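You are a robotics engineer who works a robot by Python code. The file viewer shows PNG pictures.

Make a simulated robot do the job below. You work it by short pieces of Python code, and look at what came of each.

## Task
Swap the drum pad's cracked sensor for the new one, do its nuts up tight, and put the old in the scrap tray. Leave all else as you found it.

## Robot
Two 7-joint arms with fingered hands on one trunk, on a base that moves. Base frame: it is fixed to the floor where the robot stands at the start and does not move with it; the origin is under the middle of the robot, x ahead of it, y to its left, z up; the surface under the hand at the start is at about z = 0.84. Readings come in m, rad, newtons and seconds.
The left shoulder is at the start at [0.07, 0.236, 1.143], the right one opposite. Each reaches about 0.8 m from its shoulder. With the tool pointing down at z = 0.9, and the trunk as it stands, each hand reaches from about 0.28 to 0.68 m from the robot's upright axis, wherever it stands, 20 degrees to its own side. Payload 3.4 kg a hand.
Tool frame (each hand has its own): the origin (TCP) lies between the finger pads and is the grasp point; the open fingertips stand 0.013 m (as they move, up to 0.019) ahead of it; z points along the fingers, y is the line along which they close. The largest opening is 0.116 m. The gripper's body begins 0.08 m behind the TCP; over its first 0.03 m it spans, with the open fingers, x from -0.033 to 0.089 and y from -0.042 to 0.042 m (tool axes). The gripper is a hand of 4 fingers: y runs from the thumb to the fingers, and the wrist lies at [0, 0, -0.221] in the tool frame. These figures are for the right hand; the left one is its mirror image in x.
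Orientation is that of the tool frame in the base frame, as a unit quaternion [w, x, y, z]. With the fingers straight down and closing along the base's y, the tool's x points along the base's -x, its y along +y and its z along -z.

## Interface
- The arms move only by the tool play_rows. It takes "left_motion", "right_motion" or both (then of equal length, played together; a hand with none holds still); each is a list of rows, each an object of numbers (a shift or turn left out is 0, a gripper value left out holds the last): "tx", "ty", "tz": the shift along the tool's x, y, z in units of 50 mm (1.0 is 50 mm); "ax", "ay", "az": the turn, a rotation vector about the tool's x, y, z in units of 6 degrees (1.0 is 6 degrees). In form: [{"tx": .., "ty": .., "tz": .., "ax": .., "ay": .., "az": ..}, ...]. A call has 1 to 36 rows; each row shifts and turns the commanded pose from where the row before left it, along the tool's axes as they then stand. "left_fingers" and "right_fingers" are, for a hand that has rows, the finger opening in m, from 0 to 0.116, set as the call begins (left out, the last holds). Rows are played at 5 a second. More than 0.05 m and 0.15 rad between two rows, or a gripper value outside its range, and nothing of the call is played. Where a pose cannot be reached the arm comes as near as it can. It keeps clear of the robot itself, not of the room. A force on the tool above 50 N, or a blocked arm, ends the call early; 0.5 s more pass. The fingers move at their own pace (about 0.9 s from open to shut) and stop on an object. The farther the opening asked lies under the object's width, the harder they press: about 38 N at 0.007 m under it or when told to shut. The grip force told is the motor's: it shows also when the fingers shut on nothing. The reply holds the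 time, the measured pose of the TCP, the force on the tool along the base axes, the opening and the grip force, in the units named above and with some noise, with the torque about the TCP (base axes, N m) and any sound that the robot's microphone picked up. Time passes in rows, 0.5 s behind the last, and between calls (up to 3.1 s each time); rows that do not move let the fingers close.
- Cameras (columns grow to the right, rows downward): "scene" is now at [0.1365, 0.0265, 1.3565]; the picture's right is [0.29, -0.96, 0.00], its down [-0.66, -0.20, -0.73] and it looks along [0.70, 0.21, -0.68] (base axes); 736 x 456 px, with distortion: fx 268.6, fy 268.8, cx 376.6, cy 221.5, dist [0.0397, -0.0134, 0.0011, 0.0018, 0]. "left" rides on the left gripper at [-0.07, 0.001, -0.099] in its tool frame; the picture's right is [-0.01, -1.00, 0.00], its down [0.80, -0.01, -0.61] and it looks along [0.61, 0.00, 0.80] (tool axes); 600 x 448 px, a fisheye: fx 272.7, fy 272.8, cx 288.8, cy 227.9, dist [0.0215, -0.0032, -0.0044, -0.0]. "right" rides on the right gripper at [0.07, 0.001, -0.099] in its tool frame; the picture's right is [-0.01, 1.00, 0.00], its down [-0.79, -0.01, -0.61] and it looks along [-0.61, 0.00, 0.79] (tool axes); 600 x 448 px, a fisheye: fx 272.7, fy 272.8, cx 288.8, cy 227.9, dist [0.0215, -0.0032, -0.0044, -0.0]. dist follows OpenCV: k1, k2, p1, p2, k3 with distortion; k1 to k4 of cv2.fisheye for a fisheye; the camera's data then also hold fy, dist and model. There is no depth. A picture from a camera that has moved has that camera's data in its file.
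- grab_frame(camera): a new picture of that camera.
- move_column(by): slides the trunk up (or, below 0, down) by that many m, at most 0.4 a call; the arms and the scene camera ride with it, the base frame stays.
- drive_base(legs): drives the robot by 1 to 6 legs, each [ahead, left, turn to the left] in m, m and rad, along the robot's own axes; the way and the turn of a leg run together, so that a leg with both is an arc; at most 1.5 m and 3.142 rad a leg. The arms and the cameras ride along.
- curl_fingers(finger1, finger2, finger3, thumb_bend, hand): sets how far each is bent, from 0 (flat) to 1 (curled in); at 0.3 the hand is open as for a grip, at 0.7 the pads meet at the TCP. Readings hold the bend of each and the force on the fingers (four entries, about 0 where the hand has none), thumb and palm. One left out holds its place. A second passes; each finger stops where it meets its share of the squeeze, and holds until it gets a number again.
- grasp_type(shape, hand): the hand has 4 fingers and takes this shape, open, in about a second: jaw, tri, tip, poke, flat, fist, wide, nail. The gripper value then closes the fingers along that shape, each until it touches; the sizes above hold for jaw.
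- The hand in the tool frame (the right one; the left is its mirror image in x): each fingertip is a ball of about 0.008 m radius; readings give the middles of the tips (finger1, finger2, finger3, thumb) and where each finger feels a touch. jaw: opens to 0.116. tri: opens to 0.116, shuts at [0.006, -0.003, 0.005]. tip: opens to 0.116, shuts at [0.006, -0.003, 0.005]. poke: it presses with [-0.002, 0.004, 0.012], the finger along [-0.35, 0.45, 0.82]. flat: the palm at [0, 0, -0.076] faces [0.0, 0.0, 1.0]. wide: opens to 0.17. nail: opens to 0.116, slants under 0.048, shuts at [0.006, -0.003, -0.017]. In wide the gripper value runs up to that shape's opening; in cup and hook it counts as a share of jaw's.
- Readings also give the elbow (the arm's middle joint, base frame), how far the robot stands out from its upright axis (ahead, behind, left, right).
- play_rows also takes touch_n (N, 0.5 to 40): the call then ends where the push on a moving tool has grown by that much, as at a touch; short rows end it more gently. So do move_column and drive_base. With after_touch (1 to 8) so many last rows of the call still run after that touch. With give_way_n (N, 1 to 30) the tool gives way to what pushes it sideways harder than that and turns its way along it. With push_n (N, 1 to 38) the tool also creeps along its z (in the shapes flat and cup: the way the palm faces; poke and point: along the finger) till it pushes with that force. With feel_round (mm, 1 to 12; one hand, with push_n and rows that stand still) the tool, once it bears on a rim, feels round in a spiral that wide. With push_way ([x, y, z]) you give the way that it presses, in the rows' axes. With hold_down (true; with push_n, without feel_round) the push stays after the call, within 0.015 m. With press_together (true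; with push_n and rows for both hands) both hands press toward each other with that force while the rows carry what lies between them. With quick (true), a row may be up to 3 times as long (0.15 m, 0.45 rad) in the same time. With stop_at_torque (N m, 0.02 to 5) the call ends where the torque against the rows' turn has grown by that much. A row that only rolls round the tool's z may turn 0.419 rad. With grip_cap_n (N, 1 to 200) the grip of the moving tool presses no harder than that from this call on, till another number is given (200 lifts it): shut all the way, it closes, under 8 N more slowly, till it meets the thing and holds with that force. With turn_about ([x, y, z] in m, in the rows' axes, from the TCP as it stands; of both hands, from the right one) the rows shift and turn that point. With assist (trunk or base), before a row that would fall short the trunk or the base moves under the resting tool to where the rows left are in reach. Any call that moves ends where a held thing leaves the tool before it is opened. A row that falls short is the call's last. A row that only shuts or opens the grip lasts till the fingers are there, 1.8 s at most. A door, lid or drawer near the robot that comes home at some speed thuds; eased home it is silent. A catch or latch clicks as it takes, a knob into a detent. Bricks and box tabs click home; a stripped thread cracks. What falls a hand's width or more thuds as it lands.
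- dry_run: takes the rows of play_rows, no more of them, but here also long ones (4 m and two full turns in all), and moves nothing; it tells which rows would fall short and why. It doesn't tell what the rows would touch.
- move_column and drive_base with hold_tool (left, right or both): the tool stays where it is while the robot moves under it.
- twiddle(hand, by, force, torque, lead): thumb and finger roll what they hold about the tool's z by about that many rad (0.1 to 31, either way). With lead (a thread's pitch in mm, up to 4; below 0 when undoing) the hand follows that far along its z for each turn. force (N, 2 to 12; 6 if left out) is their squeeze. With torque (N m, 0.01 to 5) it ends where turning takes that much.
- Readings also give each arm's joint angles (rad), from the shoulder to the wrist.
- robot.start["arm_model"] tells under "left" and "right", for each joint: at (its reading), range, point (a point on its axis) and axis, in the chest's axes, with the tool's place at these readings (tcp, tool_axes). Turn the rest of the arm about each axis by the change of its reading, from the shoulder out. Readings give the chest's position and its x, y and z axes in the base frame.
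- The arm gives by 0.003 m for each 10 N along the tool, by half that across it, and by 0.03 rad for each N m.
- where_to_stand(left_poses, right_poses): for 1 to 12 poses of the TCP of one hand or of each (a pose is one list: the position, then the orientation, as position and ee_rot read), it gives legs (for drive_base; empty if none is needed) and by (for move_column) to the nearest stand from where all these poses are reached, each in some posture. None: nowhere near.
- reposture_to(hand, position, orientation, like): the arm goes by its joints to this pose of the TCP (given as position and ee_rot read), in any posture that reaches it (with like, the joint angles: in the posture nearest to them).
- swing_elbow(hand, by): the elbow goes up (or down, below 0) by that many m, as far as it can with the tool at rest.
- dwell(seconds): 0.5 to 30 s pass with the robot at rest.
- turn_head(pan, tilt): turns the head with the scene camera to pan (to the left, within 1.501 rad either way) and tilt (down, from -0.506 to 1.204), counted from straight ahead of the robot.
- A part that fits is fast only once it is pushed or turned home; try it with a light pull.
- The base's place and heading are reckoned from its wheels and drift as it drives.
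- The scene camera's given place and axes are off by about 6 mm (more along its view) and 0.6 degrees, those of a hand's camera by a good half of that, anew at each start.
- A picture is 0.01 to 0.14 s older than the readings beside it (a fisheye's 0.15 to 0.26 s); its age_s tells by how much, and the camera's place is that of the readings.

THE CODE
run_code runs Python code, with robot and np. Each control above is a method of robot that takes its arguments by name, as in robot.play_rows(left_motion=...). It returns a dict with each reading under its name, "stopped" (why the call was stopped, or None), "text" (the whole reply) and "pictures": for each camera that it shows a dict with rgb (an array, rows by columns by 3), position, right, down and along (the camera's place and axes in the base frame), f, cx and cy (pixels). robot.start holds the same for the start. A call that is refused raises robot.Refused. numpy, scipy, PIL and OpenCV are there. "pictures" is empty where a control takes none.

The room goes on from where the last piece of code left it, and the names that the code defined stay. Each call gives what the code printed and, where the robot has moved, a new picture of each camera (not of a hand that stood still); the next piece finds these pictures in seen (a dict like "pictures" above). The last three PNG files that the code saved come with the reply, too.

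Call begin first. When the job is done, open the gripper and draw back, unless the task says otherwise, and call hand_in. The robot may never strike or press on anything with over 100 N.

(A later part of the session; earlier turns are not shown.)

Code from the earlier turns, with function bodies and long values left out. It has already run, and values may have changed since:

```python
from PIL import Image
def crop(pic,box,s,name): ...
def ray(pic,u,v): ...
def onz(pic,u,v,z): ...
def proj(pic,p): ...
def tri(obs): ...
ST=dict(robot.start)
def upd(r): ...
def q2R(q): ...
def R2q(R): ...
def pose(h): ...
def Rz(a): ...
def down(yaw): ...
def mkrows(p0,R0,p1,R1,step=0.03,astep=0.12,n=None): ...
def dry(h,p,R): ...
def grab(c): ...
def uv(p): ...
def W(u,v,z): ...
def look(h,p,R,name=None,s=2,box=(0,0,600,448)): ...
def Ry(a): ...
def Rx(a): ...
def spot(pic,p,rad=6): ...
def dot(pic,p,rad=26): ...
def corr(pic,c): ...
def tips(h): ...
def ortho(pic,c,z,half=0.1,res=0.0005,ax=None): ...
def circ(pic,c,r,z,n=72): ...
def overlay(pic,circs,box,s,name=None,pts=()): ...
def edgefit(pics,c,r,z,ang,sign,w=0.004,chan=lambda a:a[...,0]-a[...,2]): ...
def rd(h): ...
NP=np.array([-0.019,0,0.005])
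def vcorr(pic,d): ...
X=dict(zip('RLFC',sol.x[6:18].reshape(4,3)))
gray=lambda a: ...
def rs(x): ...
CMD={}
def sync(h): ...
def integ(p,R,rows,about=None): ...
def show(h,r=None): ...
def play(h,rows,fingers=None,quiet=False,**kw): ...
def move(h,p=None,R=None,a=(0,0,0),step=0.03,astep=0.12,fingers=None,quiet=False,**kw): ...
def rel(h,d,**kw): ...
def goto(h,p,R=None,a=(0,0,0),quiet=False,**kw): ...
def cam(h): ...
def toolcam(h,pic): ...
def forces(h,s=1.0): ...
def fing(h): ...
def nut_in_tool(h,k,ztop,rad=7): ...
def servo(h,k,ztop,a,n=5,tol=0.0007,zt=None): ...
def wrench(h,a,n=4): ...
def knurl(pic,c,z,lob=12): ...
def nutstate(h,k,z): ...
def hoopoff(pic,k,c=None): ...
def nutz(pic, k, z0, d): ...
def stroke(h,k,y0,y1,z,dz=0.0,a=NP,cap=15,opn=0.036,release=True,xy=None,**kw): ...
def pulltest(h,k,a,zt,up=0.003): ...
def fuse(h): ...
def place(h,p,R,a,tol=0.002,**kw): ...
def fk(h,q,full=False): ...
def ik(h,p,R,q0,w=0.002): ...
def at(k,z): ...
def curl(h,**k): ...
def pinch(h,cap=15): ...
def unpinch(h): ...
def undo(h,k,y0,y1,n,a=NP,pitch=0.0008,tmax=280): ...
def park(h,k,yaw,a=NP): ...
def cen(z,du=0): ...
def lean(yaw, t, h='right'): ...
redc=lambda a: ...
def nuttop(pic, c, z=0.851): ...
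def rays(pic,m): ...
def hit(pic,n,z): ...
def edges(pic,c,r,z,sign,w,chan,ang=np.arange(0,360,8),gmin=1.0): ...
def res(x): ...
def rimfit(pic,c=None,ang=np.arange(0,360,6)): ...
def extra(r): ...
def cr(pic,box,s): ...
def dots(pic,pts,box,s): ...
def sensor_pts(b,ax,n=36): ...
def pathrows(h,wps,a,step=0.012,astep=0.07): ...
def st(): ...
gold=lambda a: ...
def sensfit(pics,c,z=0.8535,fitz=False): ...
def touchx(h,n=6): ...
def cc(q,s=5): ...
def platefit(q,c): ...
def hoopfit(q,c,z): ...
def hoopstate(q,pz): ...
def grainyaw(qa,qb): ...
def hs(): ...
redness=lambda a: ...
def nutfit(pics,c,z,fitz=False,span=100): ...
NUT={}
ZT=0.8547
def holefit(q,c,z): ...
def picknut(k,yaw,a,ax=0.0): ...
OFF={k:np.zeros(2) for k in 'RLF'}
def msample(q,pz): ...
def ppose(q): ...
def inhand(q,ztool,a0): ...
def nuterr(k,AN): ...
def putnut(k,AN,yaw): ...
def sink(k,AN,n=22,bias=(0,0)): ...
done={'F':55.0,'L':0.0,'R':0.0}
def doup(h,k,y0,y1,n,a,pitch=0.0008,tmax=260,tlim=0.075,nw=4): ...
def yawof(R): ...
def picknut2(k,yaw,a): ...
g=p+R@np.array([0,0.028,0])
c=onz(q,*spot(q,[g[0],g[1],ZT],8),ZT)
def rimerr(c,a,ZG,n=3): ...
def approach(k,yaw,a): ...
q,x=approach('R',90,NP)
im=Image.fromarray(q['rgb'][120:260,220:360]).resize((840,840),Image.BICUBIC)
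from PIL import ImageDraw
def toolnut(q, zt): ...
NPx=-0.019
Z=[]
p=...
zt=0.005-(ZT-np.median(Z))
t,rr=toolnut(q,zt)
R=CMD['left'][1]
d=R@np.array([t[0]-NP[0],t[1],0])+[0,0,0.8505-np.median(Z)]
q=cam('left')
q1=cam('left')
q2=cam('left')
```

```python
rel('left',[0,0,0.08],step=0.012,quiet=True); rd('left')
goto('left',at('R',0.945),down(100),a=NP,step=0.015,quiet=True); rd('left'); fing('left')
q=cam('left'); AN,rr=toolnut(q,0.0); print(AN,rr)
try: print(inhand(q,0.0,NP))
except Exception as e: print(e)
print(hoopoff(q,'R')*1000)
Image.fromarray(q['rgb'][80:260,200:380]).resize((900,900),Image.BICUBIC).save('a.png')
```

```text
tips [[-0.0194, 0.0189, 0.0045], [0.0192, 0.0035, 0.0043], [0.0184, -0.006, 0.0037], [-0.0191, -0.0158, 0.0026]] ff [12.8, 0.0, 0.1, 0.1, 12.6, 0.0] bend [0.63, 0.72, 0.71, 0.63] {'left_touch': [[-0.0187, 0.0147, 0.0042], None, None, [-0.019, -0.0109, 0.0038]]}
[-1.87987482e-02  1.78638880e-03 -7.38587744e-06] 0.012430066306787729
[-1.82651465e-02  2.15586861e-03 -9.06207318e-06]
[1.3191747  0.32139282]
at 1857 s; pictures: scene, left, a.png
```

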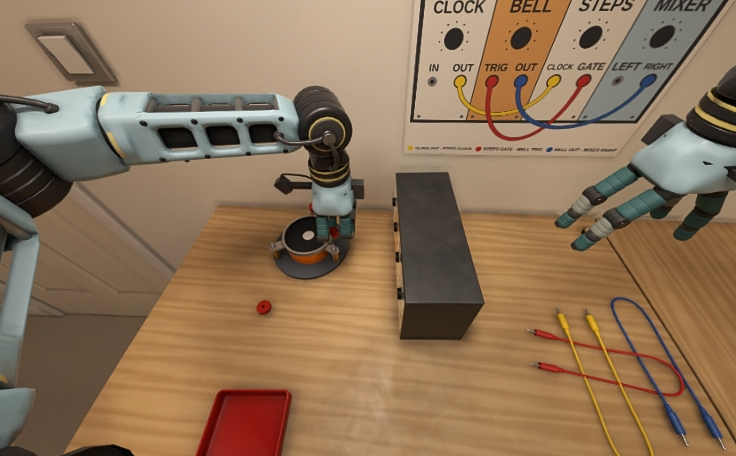

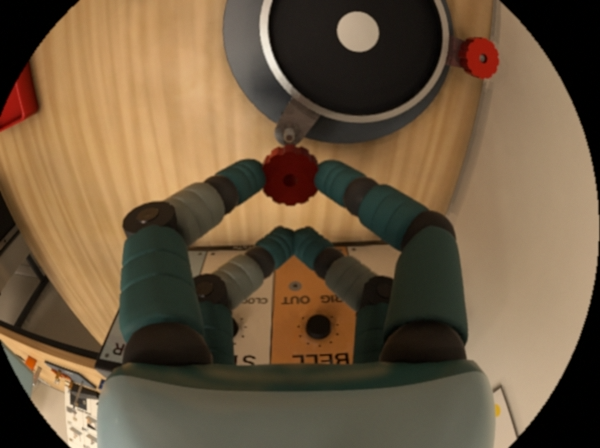

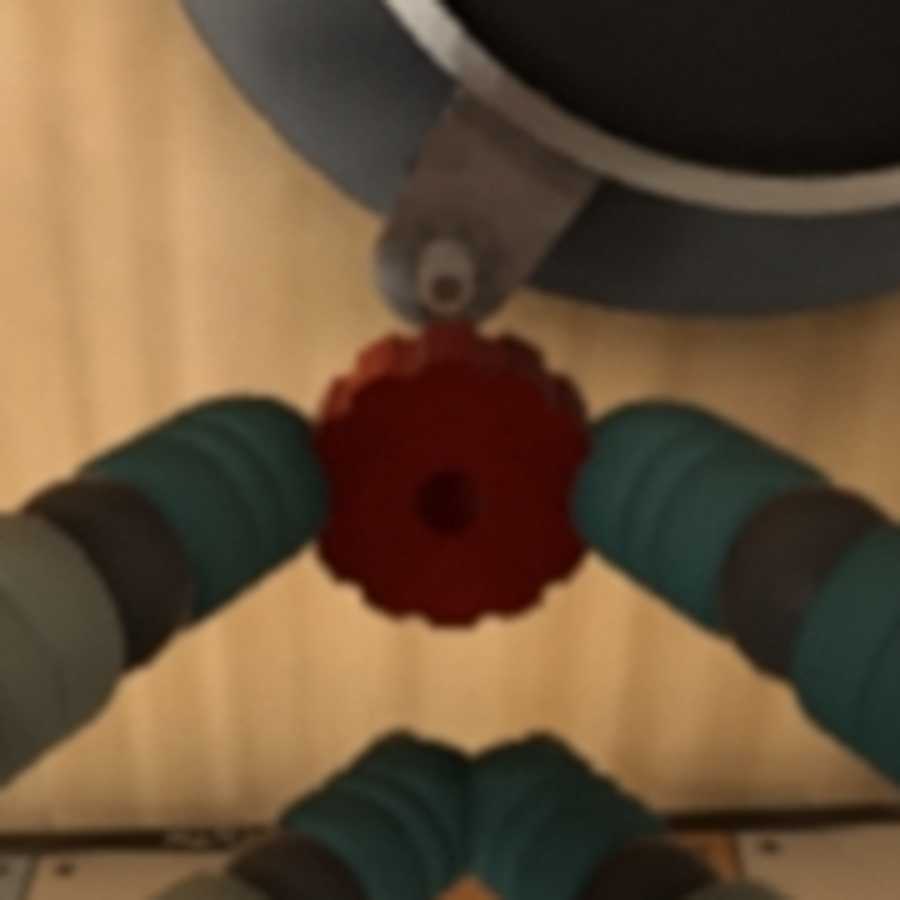

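```python
AN=np.array([-0.0185,0.0019,0.0])
ok,q=putnut('R',AN,100); print(ok); fing('left')
Image.fromarray(q['rgb'][80:260,200:380]).resize((900,900),Image.BICUBIC).save('a.png')
```

```text
align [-0.3  2.8] 0.9191 [-0.02, -0.09, -0.16]
align [0.5 0.3] 0.9197 [0.11, 0.18, -0.25]
align [-0.4 -0.2] 0.9191 [0.34, -0.28, -0.14]
sink [-0.4 -0.2] 0.9191 [-0.3  -0.1   0.02]
sink [-0.4 -0.2] 0.9191 [ 0.02 -0.31  0.01]
sink [0.4 0. ] 0.9169 [-0.39 -0.24 -0.71]
sink [ 0.5 -0.3] 0.9167 [-0.15 -0.29 -0.29]
sink [0.1 0.2] 0.9153 [ 0.25 -0.14  1.82]
sink [ 0.3 -0.1] 0.9151 [ 0.19 -0.72  2.27]
sink [-0.1  0.8] 0.9146 [-1.52 -0.73  0.99]
sink [-0.5  1.1] 0.9144 [-0.84 -0.27  3.2 ]
sink [ 0.2 -0.3] 0.9149 [ 0.24 -0.76  2.28]
sink [-0.1 -0. ] 0.9144 [-1.9  -0.76  1.92]
sink [-0.6 -0.6] 0.9149 [-0.01  0.02  2.35]
sink [-0.6 -0.6] 0.915 [0.93 0.26 1.8 ]
sink [-0.1  0.4] 0.915 [1.11 0.24 1.19]
sink [-0.1  0.4] 0.9149 [ 0.61 -0.41  2.77]
sink [-0.1  0.4] 0.9146 [0.75 0.   3.13]
sink [-0.   0.3] 0.9149 [ 0.88 -0.44  2.58]
sink [ 0.1 -0.8] 0.9148 [ 1.02 -0.33  1.16]
sink [ 1.3 -0.9] 0.9138 [ 0.18  0.82 -0.04]
sink [ 1.  -0.4] 0.9128 [-1.11  0.49 -0.18]
sink [0.2 0.2] 0.9116 [-1.05  0.71  0.3 ]
sink [0.3 0.2] 0.9109 [-2.28  0.59  1.24]
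sink [0.  0.1] 0.9091 [-1.55  0.65  1.61]
False
   tips [[-0.0194, 0.0189, 0.0045], [0.0192, 0.0035, 0.0043], [0.0184, -0.006, 0.0037], [-0.0191, -0.0158, 0.0026]] ff [14.9, 0.0, 0.0, 0.0, 12.4, 0.0] bend [0.63, 0.72, 0.71, 0.63] {'left_touch': [[-0.019, 0.014, 0.0041], None, None, [-0.0192, -0.0109, 0.0027]]}
at 1883 s; pictures: scene, left, a.png
```

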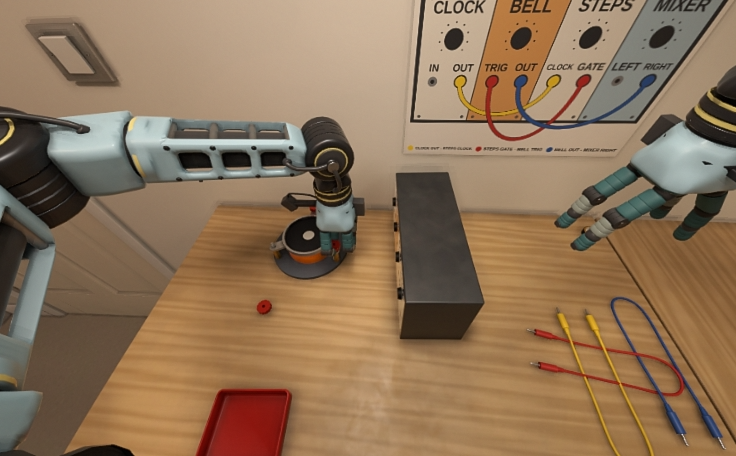

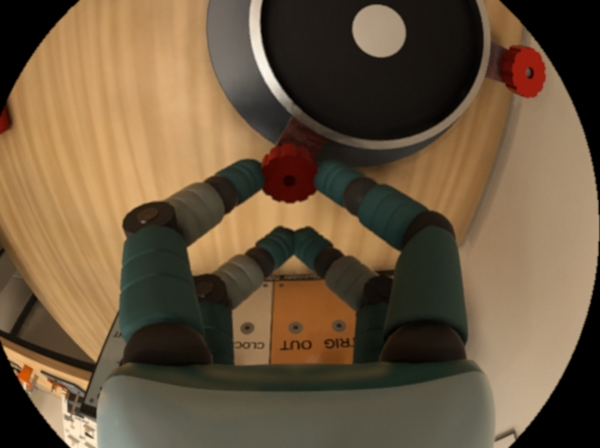

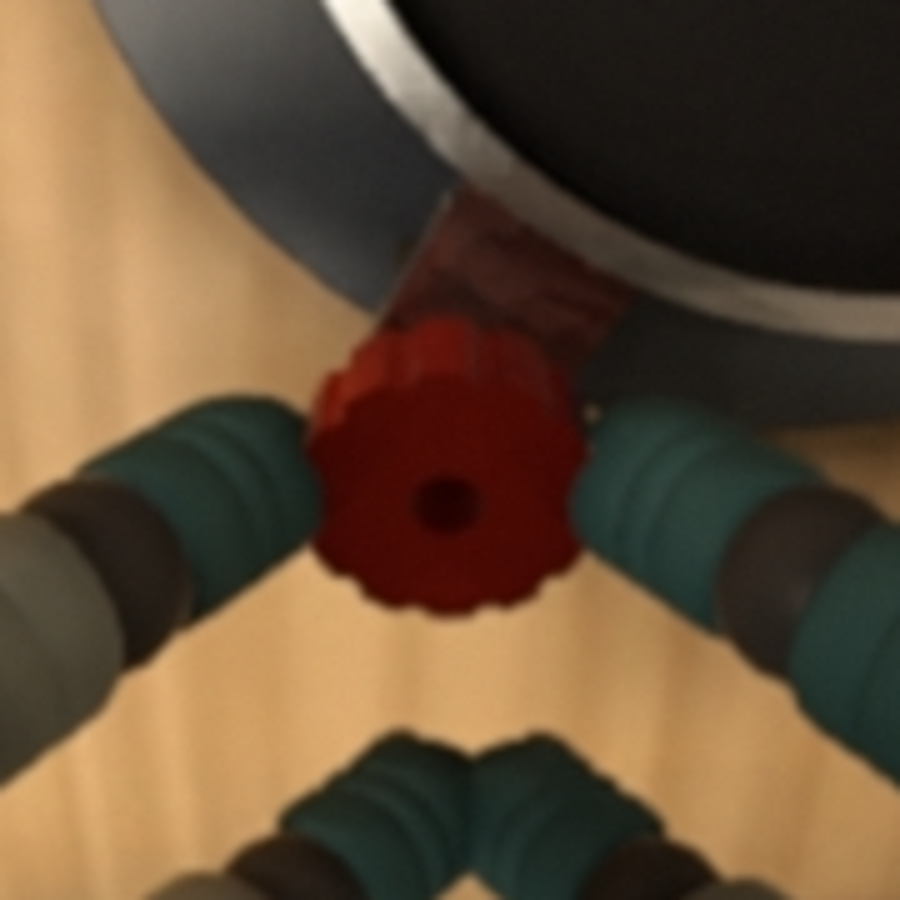

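```python
def nutpose(q,x0=None):
    # fit top face: outer rim (far from camera side, vs background) and hole, with tilt about tool y
    p,R=ppose(q); out=[]
    g=p+R@AN
    h=holefit(q,g,g[2]); x=nutfit([q],g[:2],g[2],span=45)
    return R.T@(np.r_[h,g[2]]-p),R.T@(x[:3]-p)
q=cam('left'); print([v.round(4) for v in nutpose(q)])
print(forces('left',1.0))
```

```text
[array([-0.018 ,  0.0022, -0.    ]), array([-0.0201,  0.002 ,  0.    ])]
[-2.46  0.9   1.51]
at 1884 s; pictures: scene
```

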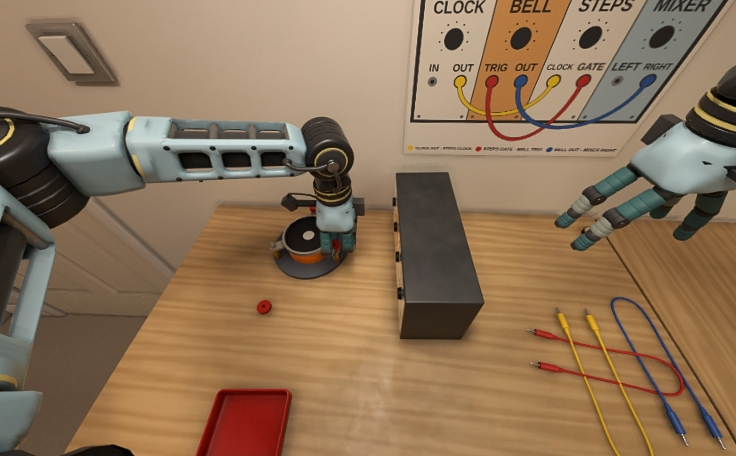

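```python
def tilt(q):
    a,b=nutpose(q); return np.degrees(np.arcsin(np.clip((a[0]-b[0]-0.0005)/0.65/0.0126,-1,1)))
for i in range(8):
    F=forces('left',0.6); e,z,q=nuterr('R',AN); print(F,(e*1000).round(1),round(z,4),round(tilt(q),1))
    if F[2]>1.5 and z<0.9062: break
    d=np.r_[np.clip(0.0003*F[:2],-0.0006,0.0006),-0.0008 if F[2]<1.5 else 0]
    if tilt(q)>4: d[:2]+=0.0003*np.array([np.cos(np.radians(100)),np.sin(np.radians(100))])
    rel('left',d,quiet=True)
Image.fromarray(q['rgb'][80:260,200:380]).resize((900,900),Image.BICUBIC).save('a.png')
```

```text
[-2.8   0.29  1.46] [ 0.5 -0.7] 0.9087 11.5
[-1.34  2.04 -0.25] [ 1.2 -1.9] 0.9069 0.8
[-1.02  2.51  1.05] [ 1.3 -1.9] 0.9067 0.8
[-0.33  1.3   2.75] [ 1.4 -2.1] 0.9062 0.2
at 1888 s; pictures: scene, a.png
```

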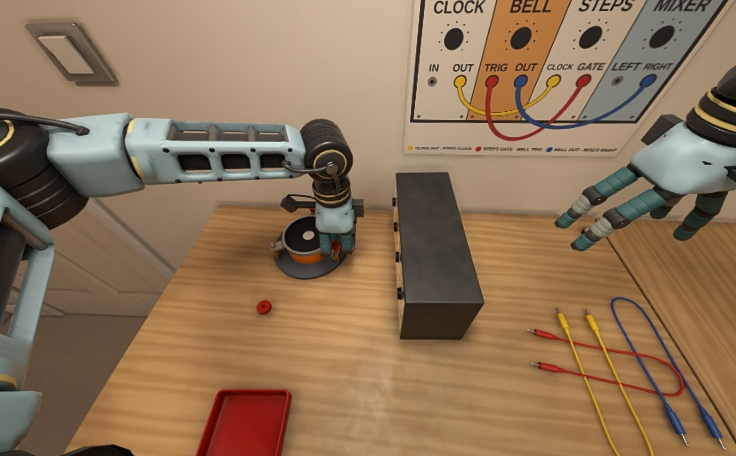

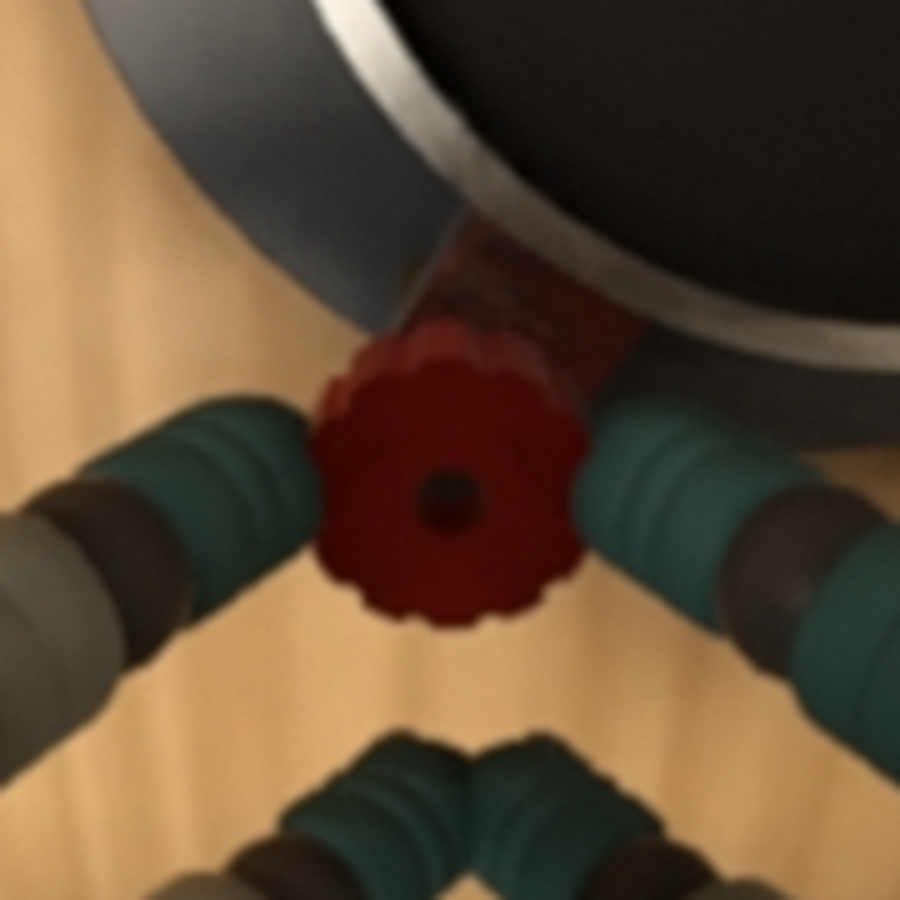

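```python
def firststroke(k,y0,y1):
    G=[]
    for i in range(4):
        F=forces('left',0.5); p,R=pose('left'); G.append(p+R@AN)
    print('meas',np.mean(G,0).round(4),'stud',X[k].round(4),F)
    p,R=CMD['left']; g=p+R@AN; print('cmd',g.round(4))
    for y in np.linspace(y0,y1,5)[1:]:
        g=g+np.r_[np.clip(0.00015*F[:2],-0.0003,0.0003),0]
        r=move('left',g+[0,0,-0.0008*(y0-y)/360],down(y),a=AN,quiet=True,astep=0.09); extra(r)
        F,T=wrench('left',AN,3); print(y,F.round(1),T.round(3),ST['left_finger forces'])
        if T[2]>0.1: print('HIGH'); return
    up=0
    for i in range(5):
        rel('left',[0,0,0.001],step=0.001,quiet=True); up+=0.001; F=forces('left',0.6); p,R=pose('left'); print(i,F,(p+R@AN).round(4))
        if F[2]<-3: break
    rel('left',[0,0,-min(up,0.002)],step=0.002,quiet=True); print(forces('left',0.5))
firststroke('R',100,38)
```

```text
meas [0.6163 0.1313 0.9052] stud [0.6169 0.1282 0.902 ] [-0.21  0.85  2.9 ]
cmd [0.6154 0.1317 0.9061]
84.5 [0.7 0.1 1.5] [0.005 0.02  0.027] [13.4, 0.1, 0.0, 0.0, 14.3, 0.0]
69.0 [1.4 1.6 1.9] [0.009 0.019 0.044] [13.5, 0.0, 0.0, 0.0, 14.5, 0.0]
53.5 [0.4 0.1 1.3] [0.006 0.012 0.036] [13.9, 0.1, 0.1, 0.0, 14.2, 0.1]
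38.0 [0.5 0.4 1.6] [0.023 0.008 0.038] [14.1, 0.0, 0.0, 0.1, 14.0, 0.0]
0 [ 1.21  0.27 -0.13] [0.6162 0.1315 0.9061]
1 [ 0.88 -0.27 -3.08] [0.6163 0.1319 0.907 ]
[ 2.44  0.19 -0.49]
at 1906 s; pictures: scene, left
```

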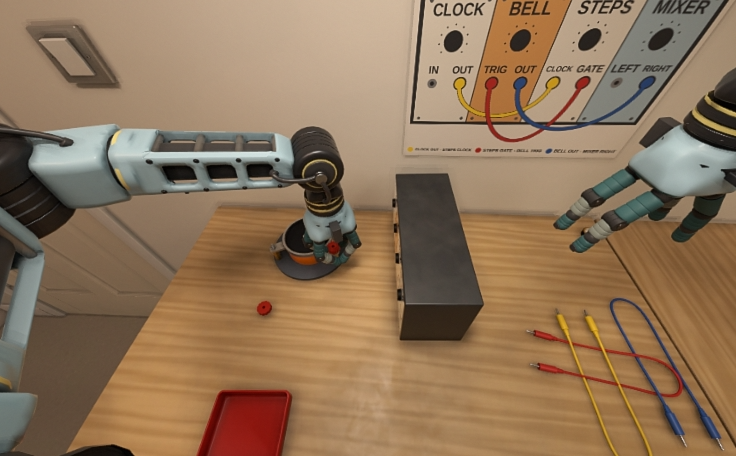

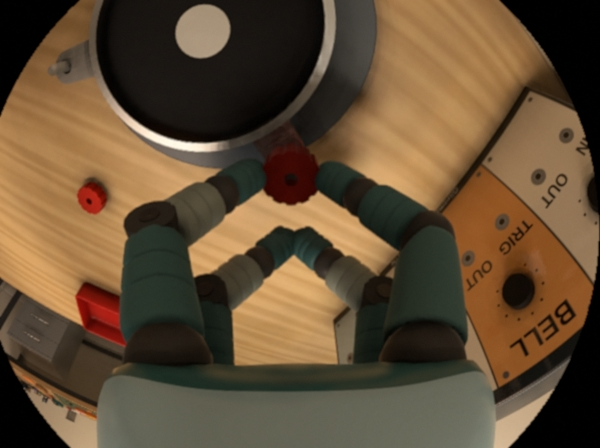

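```python
unpinch('left'); done['R']=62.0
C=[];H=[]
for i in range(5):
    forces('left',0.5); q=cam('left'); x=nutfit([q],[0.6166,0.1315],0.905,span=70); C.append(x[:2]); H.append(hoopoff(q,'R'))
print(np.round(C,4),np.median(C,0),np.median(H,0)*1000)
```

```text
[[0.6153 0.1289]
 [0.6153 0.1289]
 [0.6153 0.1289]
 [0.6153 0.1289]
 [0.6152 0.1289]] [0.61527048 0.12891485] [-0.54404792 -0.54423921]
at 1910 s; pictures: scene, left
```

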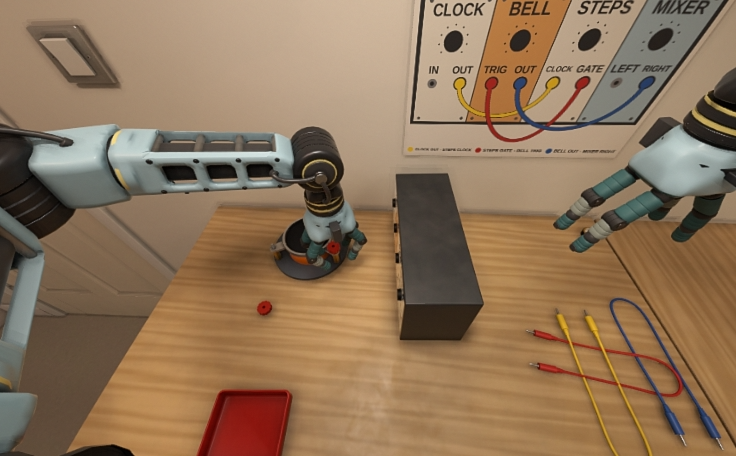

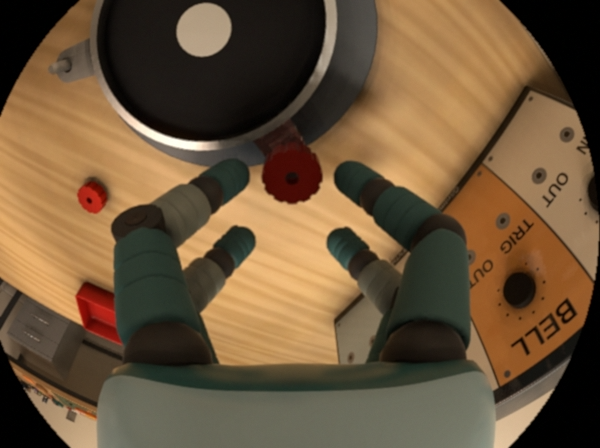

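```python
OFF['R']=np.array([-0.0007,0.0018])
doup('left','R',101,38,5,NP)
pic=cam('left'); d=hoopoff(pic,'R'); print(d*1000,nutz(pic,'R',0.904,d+OFF['R']))
```

```text
R done 125 e=[ 1.  -1.6 -0.4] F=[-3.9  1.6  1.8] Tz=0.028 out=0.523 ff=[16.1, 0.0, 0.0, 0.1, 12.4, 0.1]
R done 188 e=[ 0.5  0.  -1.4] F=[-3.9  1.7  0.2] Tz=0.003 out=0.523 ff=[15.3, 0.0, 0.1, 0.0, 11.4, 0.0]
R done 251 e=[-1.   0.3  1.1] F=[-0.7  2.1  1.1] Tz=0.027 out=0.523 ff=[14.5, 0.0, 0.0, 0.0, 12.4, 0.0]
R done 314 e=[-0.2 -0.1 -0.3] F=[-3.1  2.6 -0.1] Tz=0.027 out=0.524 ff=[15.0, 0.0, 0.0, 0.0, 10.8, 0.0]
R done 377 e=[-0.2 -1.   0.4] F=[-1.2  1.3 -2.3] Tz=0.024 out=0.523 ff=[14.9, 0.1, 0.1, 0.0, 13.0, 0.0]
[-0.85566655  0.78323722] 0.9046001469998465
at 1969 s; pictures: scene
```

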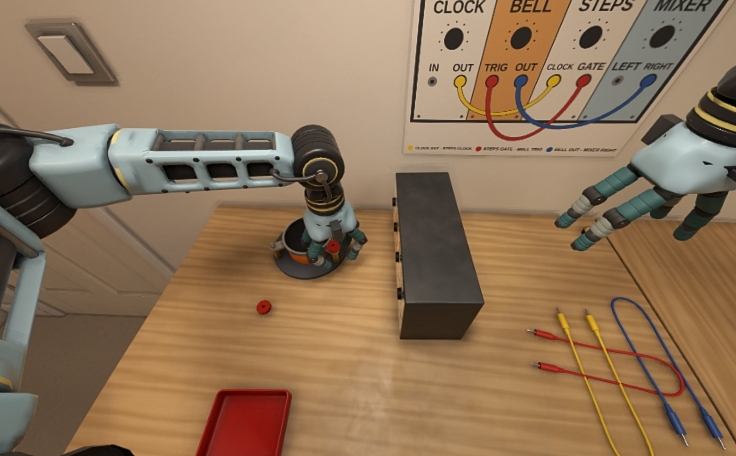

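```python
NP2=np.array([-0.0188,0.0012,0.005])
doup('left','R',101,38,6,NP2)
pic=cam('left'); d=hoopoff(pic,'R'); print(d*1000,nutz(pic,'R',0.904,d+OFF['R']))
Image.fromarray(pic['rgb'][110:240,220:360]).resize((840,780),Image.BICUBIC).save('a.png')
```

```text
R done 440 e=[ 0.7 -1.3  1.1] F=[-2.3  1.2  0. ] Tz=0.042 out=0.524 ff=[14.9, 0.1, 0.0, 0.1, 12.5, 0.1]
R done 503 e=[ 1.9 -1.7 -0.8] F=[-3.1  1.8  0.1] Tz=0.039 out=0.523 ff=[15.3, 0.0, 0.1, 0.1, 11.9, 0.0]
R done 566 e=[-0.  -0.1  0.1] F=[-0.6  1.5 -0.1] Tz=0.044 out=0.524 ff=[15.6, 0.0, 0.0, 0.0, 14.0, 0.0]
R done 629 e=[ 1.5 -1.  -0.3] F=[-3.4  1.5  0. ] Tz=0.056 out=0.523 ff=[14.5, 0.0, 0.0, 0.0, 11.1, 0.0]
R done 692 e=[-1.2 -1.5  0.9] F=[-2.8  0.   0.6] Tz=0.014 out=0.523 ff=[15.0, 0.0, 0.1, 0.0, 13.3, 0.0]
R done 755 e=[ 0.7 -0.6  0.4] F=[-4.6  1.8 -0.2] Tz=0.023 out=0.523 ff=[15.8, 0.0, 0.0, 0.0, 11.8, 0.0]
[0.70295259 0.66147971] 0.9033317630908553
at 2040 s; pictures: scene, a.png
```

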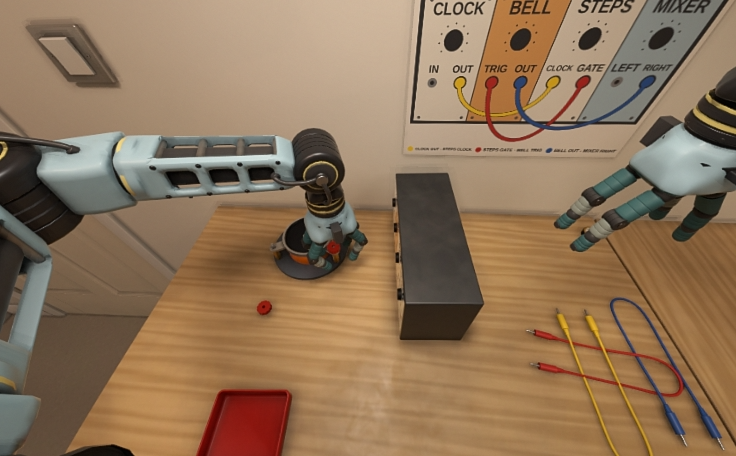

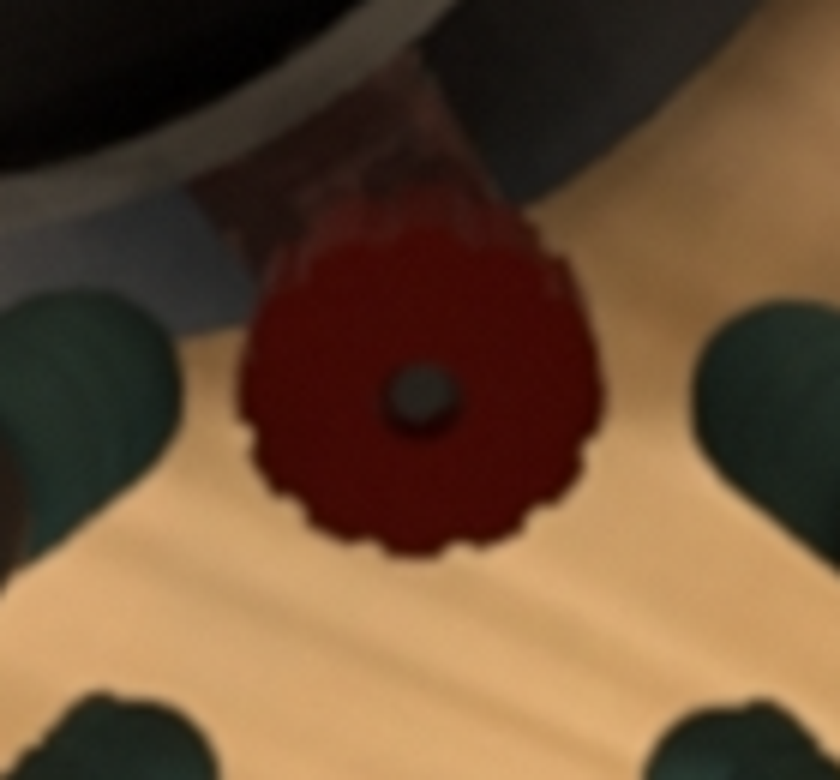

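```python
rel('left',[0,0,0.02],step=0.005,quiet=True); rel('left',[0,0,0.035],step=0.015,quiet=True)
goto('left',[NUT['L'][0],NUT['L'][1],0.95],down(-20),a=NP,step=0.02,quiet=True)
goto('left',[NUT['L'][0],NUT['L'][1],0.90],a=NP,step=0.02)
q=cam('left'); x=nutfit([q],NUT['L'],ZT,span=70); print(x,NUT['L'])
```

```text
at [0.4862 0.2306 0.8996] err [-0.3 -0.8 -0.4] left t=2048.4 p=[0.4683 0.237  0.9046] yaw=-19.6 z=[ 0.002 -0.   ] F=[0.5, -0.6, -0.2] T=[-0.01, 0.0, 0.04] open=0.0354 g=0.1
[0.4867512  0.23065982 0.85470003 0.01296942] [0.48646212 0.23141212 0.85360002]
at 2048 s; pictures: scene, left
```

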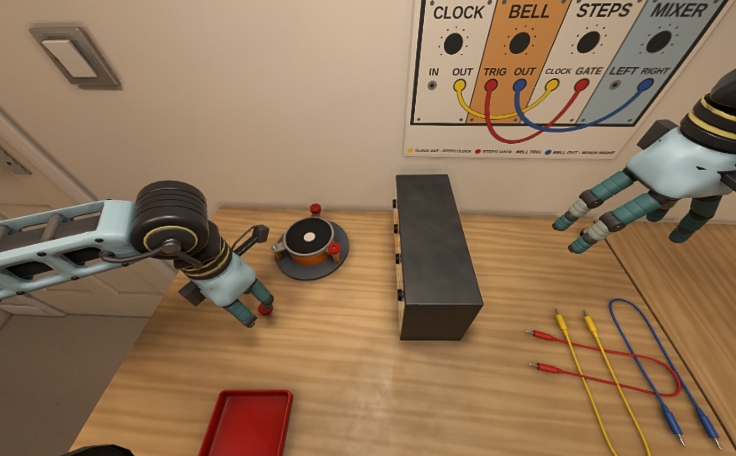

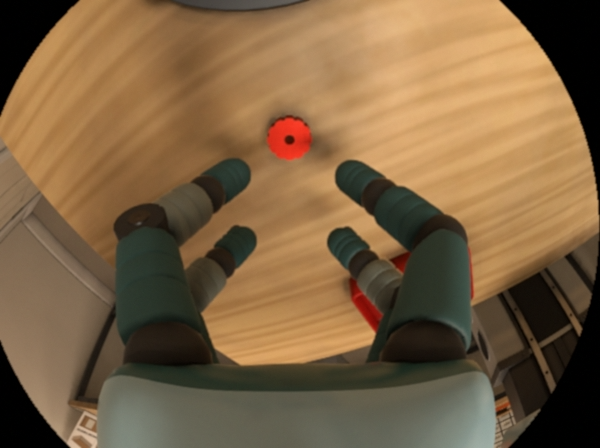

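```python
q,x=approach('L',-20,NP)
rd('left'); q=cam('left'); zc=(CMD['left'][0]+CMD['left'][1]@NP)[2]; zm=(pose('left')[0]+pose('left')[1]@NP)[2]; print(zc,zm)
print(toolnut(q,0.0008),inhand(q,0.0008,NP))
Image.fromarray(q['rgb'][110:250,220:360]).resize((840,840),Image.BICUBIC).save('a.png')
```

```text
[0.4858 0.2315 0.8547 0.0128] [0.7 2.5 1. ]
[0.4874 0.2305 0.8547 0.0127] [-0.7 -0.1 -0. ]
[0.4864 0.232  0.8547 0.0125] [-0.5 -0.1  0.5] [0.06, -0.02, -0.1]
0.8514188664587735 0.8506440398479566
(array([-1.94949541e-02,  2.10453846e-05,  7.98732512e-04]), np.float64(0.012579731386891228)) [-1.93875806e-02 -5.86570026e-05  7.98718111e-04]
at 2053 s; pictures: scene, left, a.png
```

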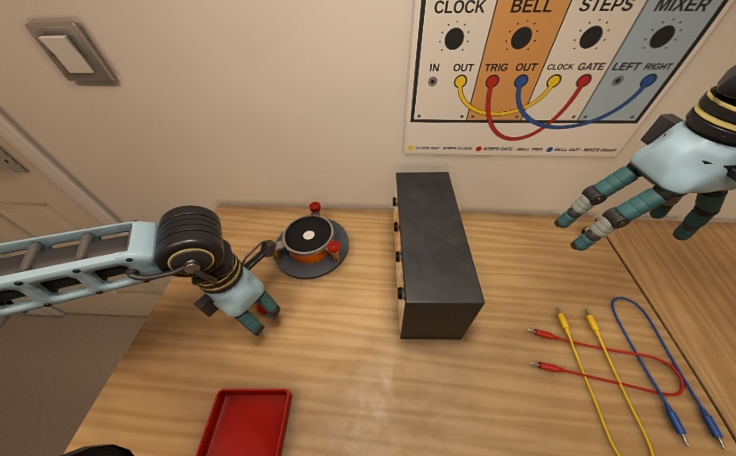

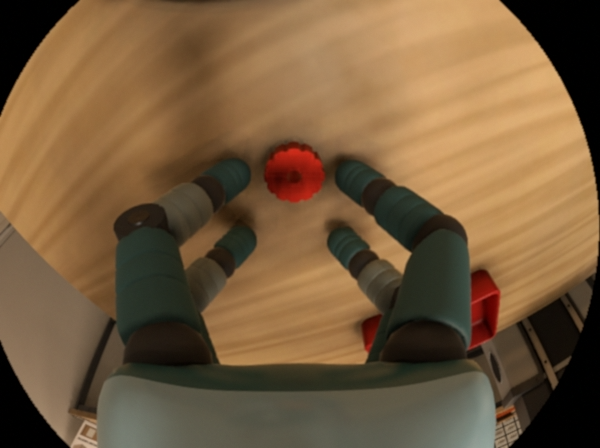

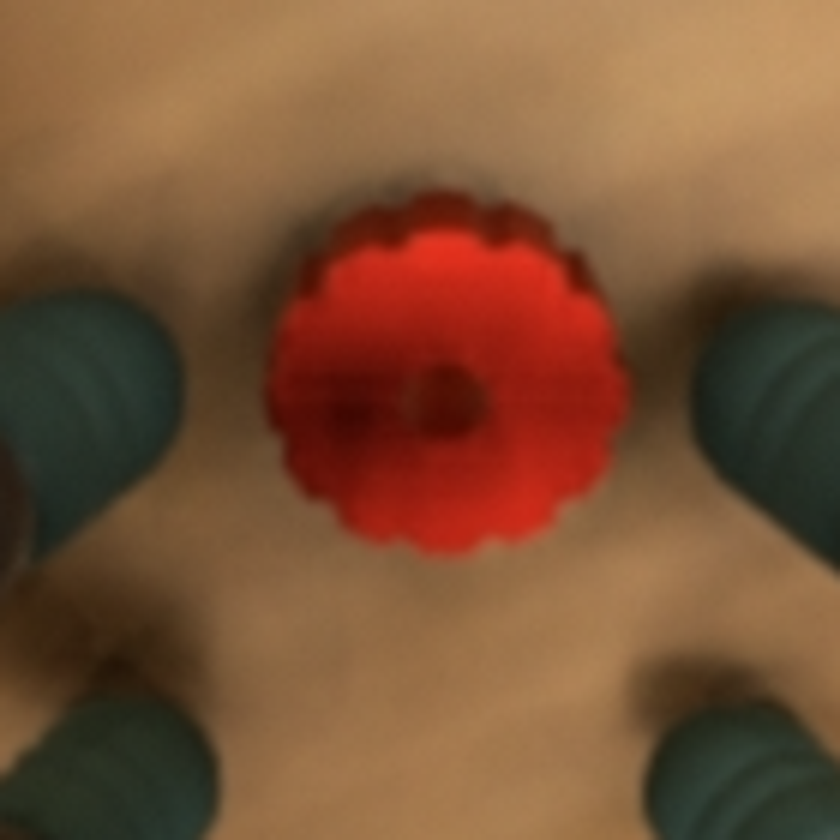

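```python
pinch('left'); rd('left'); rel('left',[0,0,0.006],step=0.002,quiet=True); rd('left'); fing('left'); q2=cam('left'); print(toolnut(q2,0.0))
assert min(ST['left_finger forces'][0],ST['left_finger forces'][4])>8
rel('left',[0,0,0.08],step=0.012,quiet=True); rd('left')
goto('left',at('L',0.945),down(-18),a=NP,step=0.015,quiet=True); rd('left'); fing('left')
q=cam('left'); AN,rr=toolnut(q,0.0); print(AN,rr,inhand(q,0.0,NP)); d=hoopoff(q,'L'); print(d*1000)
m=proj(q,X['L']+np.r_[d,0])[0]; print(m)
im=Image.fromarray(q['rgb'][100:220,230:350]).resize((960,960),Image.BICUBIC); dr=ImageDraw.Draw(im)
u,v=(m[0]-230+.5)*8,(m[1]-100+.5)*8; dr.ellipse([u-3,v-3,u+3,v+3],fill=(0,255,0)); im.save('a.png')
```

```text
tips [[-0.0185, 0.0165, 0.0056], [0.0186, 0.0054, 0.0046], [0.0193, -0.005, 0.004], [-0.0196, -0.0184, 0.0043]] ff [14.1, 0.0, 0.0, 0.0, 14.1, 0.1] bend [0.64, 0.72, 0.71, 0.62] {'left_touch': [[-0.0183, 0.0118, 0.0039], None, None, [-0.0178, -0.0126, 0.004]]}
(array([-1.86139139e-02, -1.12401323e-04, -1.49281301e-08]), np.float64(0.012577700009550885))
   tips [[-0.0191, 0.0172, 0.0045], [0.0186, 0.0054, 0.0046], [0.0193, -0.005, 0.004], [-0.0196, -0.0184, 0.0043]] ff [13.8, 0.1, 0.0, 0.0, 13.7, 0.1] bend [0.64, 0.72, 0.71, 0.62] {'left_touch': [[-0.0192, 0.0116, 0.004], None, None, [-0.0183, -0.0131, 0.0045]]}
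[-1.96257681e-02 -1.87937591e-04  1.77035752e-06] 0.012592721278549487 [-1.94732239e-02 -7.16251466e-05  1.96708585e-06]
[1.5383112  0.10605033]
[293.05143237 141.46345115]
at 2064 s; pictures: scene, left, a.png
```

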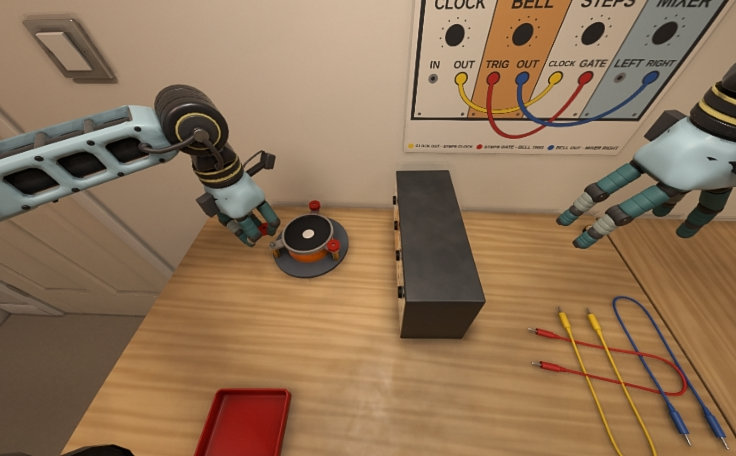

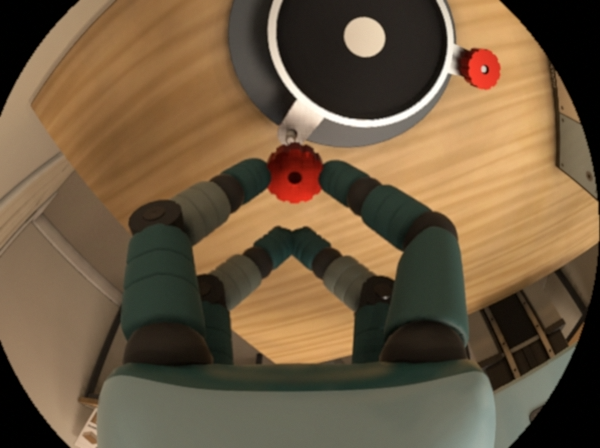

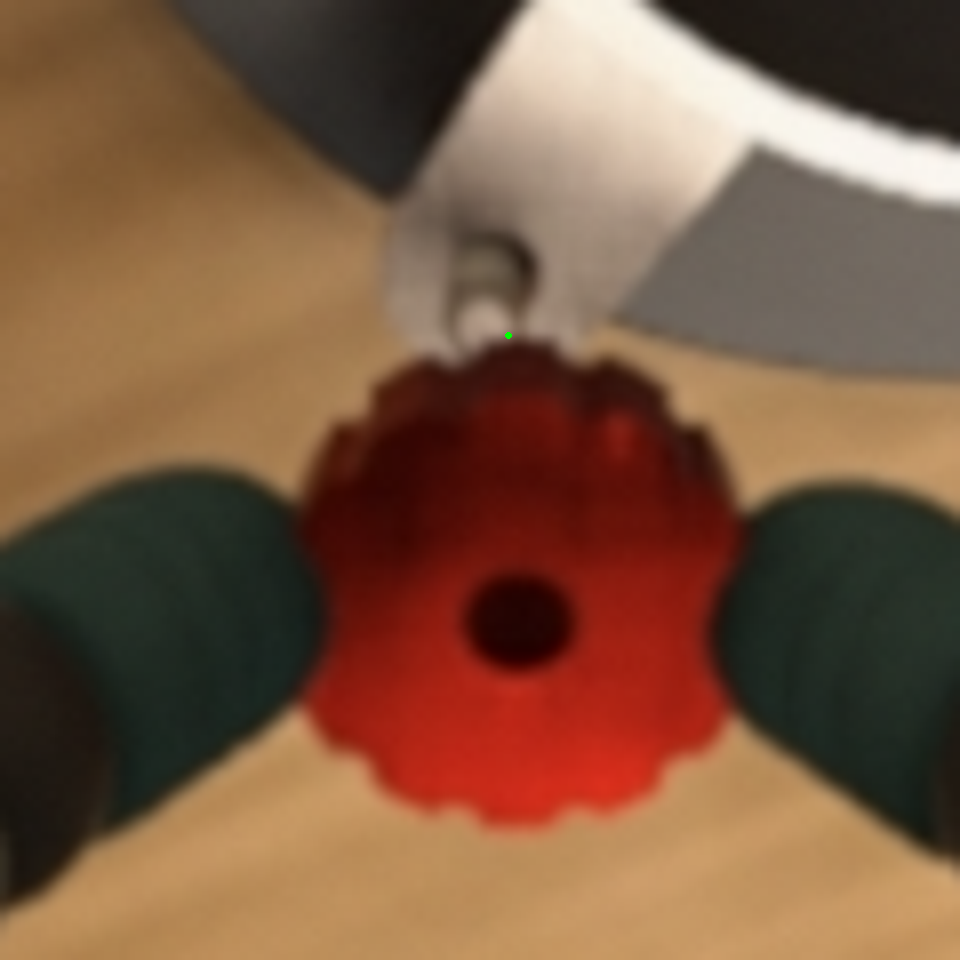

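```python
s=onz(q,290.0,140.3,0.9021); print(s, s[:2]-d-X['L'][:2])
XL0=X['L'].copy(); X['L'][:2]=s[:2]-d
AN=np.array([-0.0195,-0.0001,0.0])
goto('left',at('L',0.932),down(-18),a=AN,step=0.008,quiet=True); goto('left',at('L',0.9195),a=AN,step=0.004,quiet=True)
for i in range(5):
    e,z,q=nuterr('L',AN); print('align',(e*1000).round(1),round(z,4),ST['left_mean force'])
    if np.linalg.norm(e)<0.0006: break
    rel('left',np.r_[0.7*e,0],quiet=True); rd('left')
ok,q=sink('L',AN,n=12); print(ok,tilt(q)); fing('left')
Image.fromarray(q['rgb'][80:260,200:380]).resize((900,900),Image.BICUBIC).save('a.png')
```

```text
[0.59759027 0.25653629 0.9021    ] [0.00121264 0.00144738]
align [0.5 1.8] 0.9188 [-0.24, -0.4, -0.25]
align [-0.2 -0.4] 0.9197 [-0.08, 0.07, -0.19]
sink [-0.2 -0.4] 0.9197 [-0.09 -0.05 -0.54]
sink [ 0.2 -0.1] 0.919 [ 0.32 -0.23 -0.22]
sink [0.4 0.4] 0.9172 [-0.06  0.23 -0.28]
sink [-0.   0.5] 0.917 [ 0.4   0.07 -0.17]
sink [0.5 0.3] 0.9153 [0.43 0.68 0.12]
sink [-0.5  0.2] 0.915 [ 0.04 -0.03 -0.36]
sink [ 0.2 -0.2] 0.9126 [ 0.15  0.15 -0.21]
sink [ 0.2 -0.2] 0.9117 [ 0.52 -0.02  0.38]
sink [ 0.7 -0.2] 0.9097 [ 0.59 -0.16 -0.25]
sink [0.3 0.1] 0.9075 [ 1.52  0.06 -1.44]
sink [-0.5 -0.1] 0.9076 [ 0.65 -0.48  0.23]
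sink [-0.4 -0. ] 0.907 [1.87 1.25 3.04]
True -2.0928632618583225
   tips [[-0.019, 0.0173, 0.0036], [0.0186, 0.0054, 0.0046], [0.0193, -0.005, 0.004], [-0.0193, -0.0196, 0.0048]] ff [16.1, 0.0, 0.0, 0.0, 14.3, 0.0] bend [0.64, 0.72, 0.71, 0.62] {'left_touch': [[-0.0184, 0.0124, 0.0047], None, None, [-0.0187, -0.0143, 0.0036]]}
at 2081 s; pictures: scene, left, a.png
```

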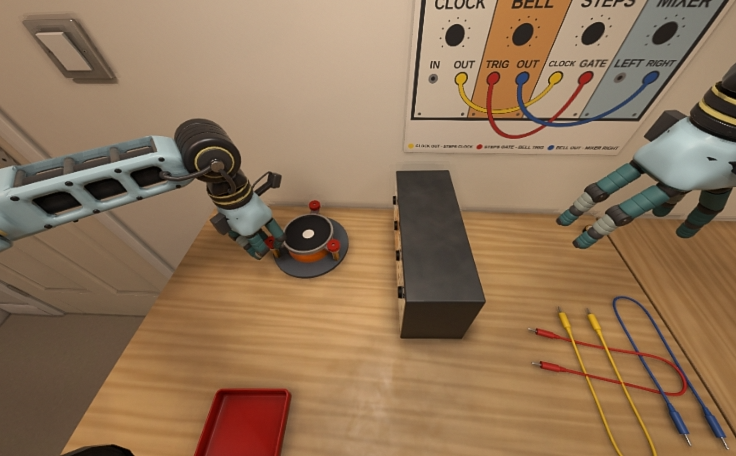

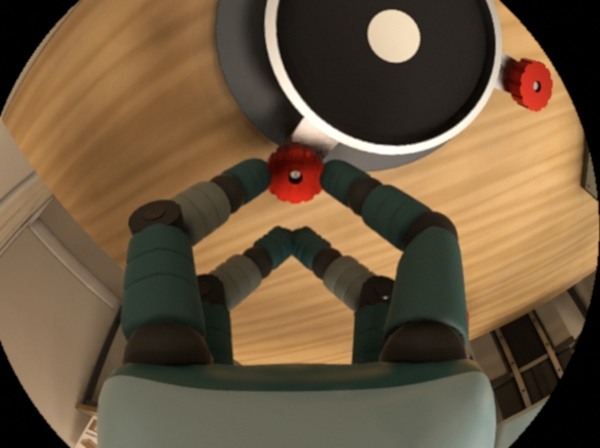

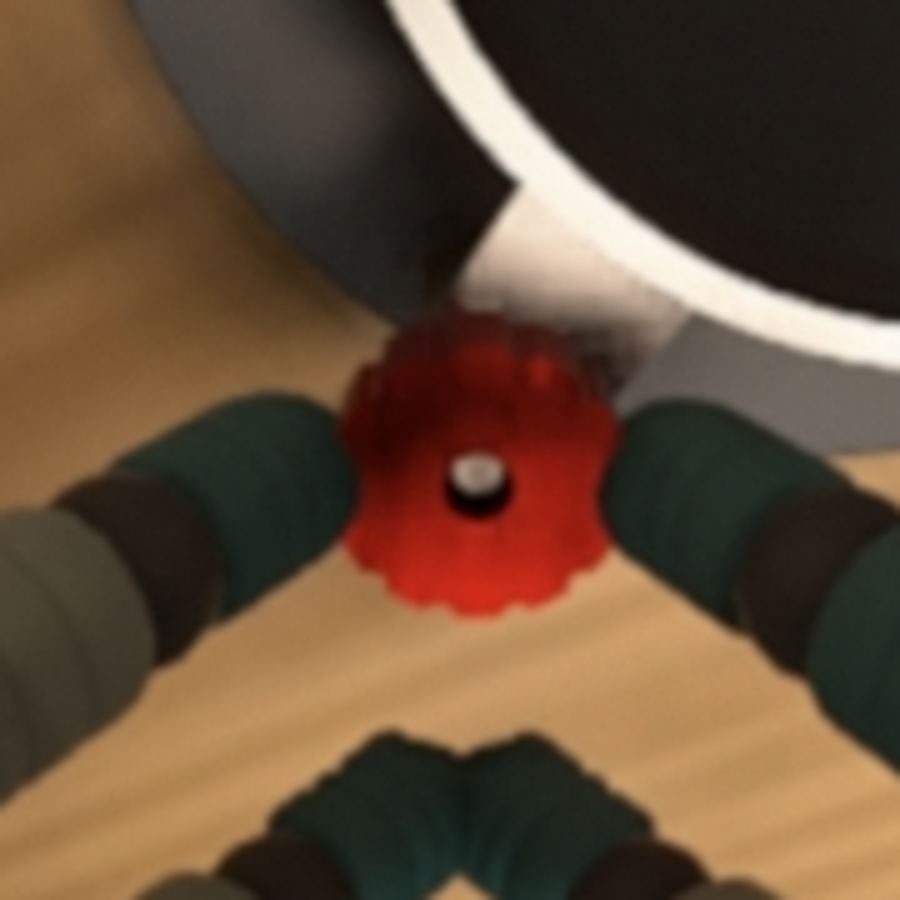

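```python
firststroke('L',-18,-82)
```

```text
meas [0.5964 0.257  0.9068] stud [0.5961 0.2564 0.9021] [2.02 1.48 2.98]
cmd [0.5971 0.258  0.9051]
-34.0 [-0.4  0.7  3.7] [0.017 0.03  0.022] [16.0, 0.0, 0.0, 0.0, 15.5, 0.0]
-50.0 [0.6 0.2 3.7] [-0.005 -0.004  0.009] [15.9, 0.0, 0.0, 0.0, 15.4, 0.1]
-66.0 [ 1.8 -0.4  1.5] [-0.01  -0.005  0.009] [16.1, 0.0, 0.0, 0.0, 14.6, 0.0]
-82.0 [ 2.3 -1.3  1.9] [ 0.003 -0.009  0.033] [15.8, 0.0, 0.0, 0.0, 14.1, 0.1]
0 [ 0.6   0.04 -0.09] [0.5974 0.2559 0.9078]
1 [-1.86 -1.48 -1.16] [0.5965 0.2562 0.9066]
2 [-1.63 -1.85 -1.36] [0.5965 0.2563 0.9066]
3 [-2.54 -2.98 -3.96] [0.5966 0.2562 0.907 ]
[-0.78 -2.35 -0.94]
at 2103 s; pictures: scene, left
```

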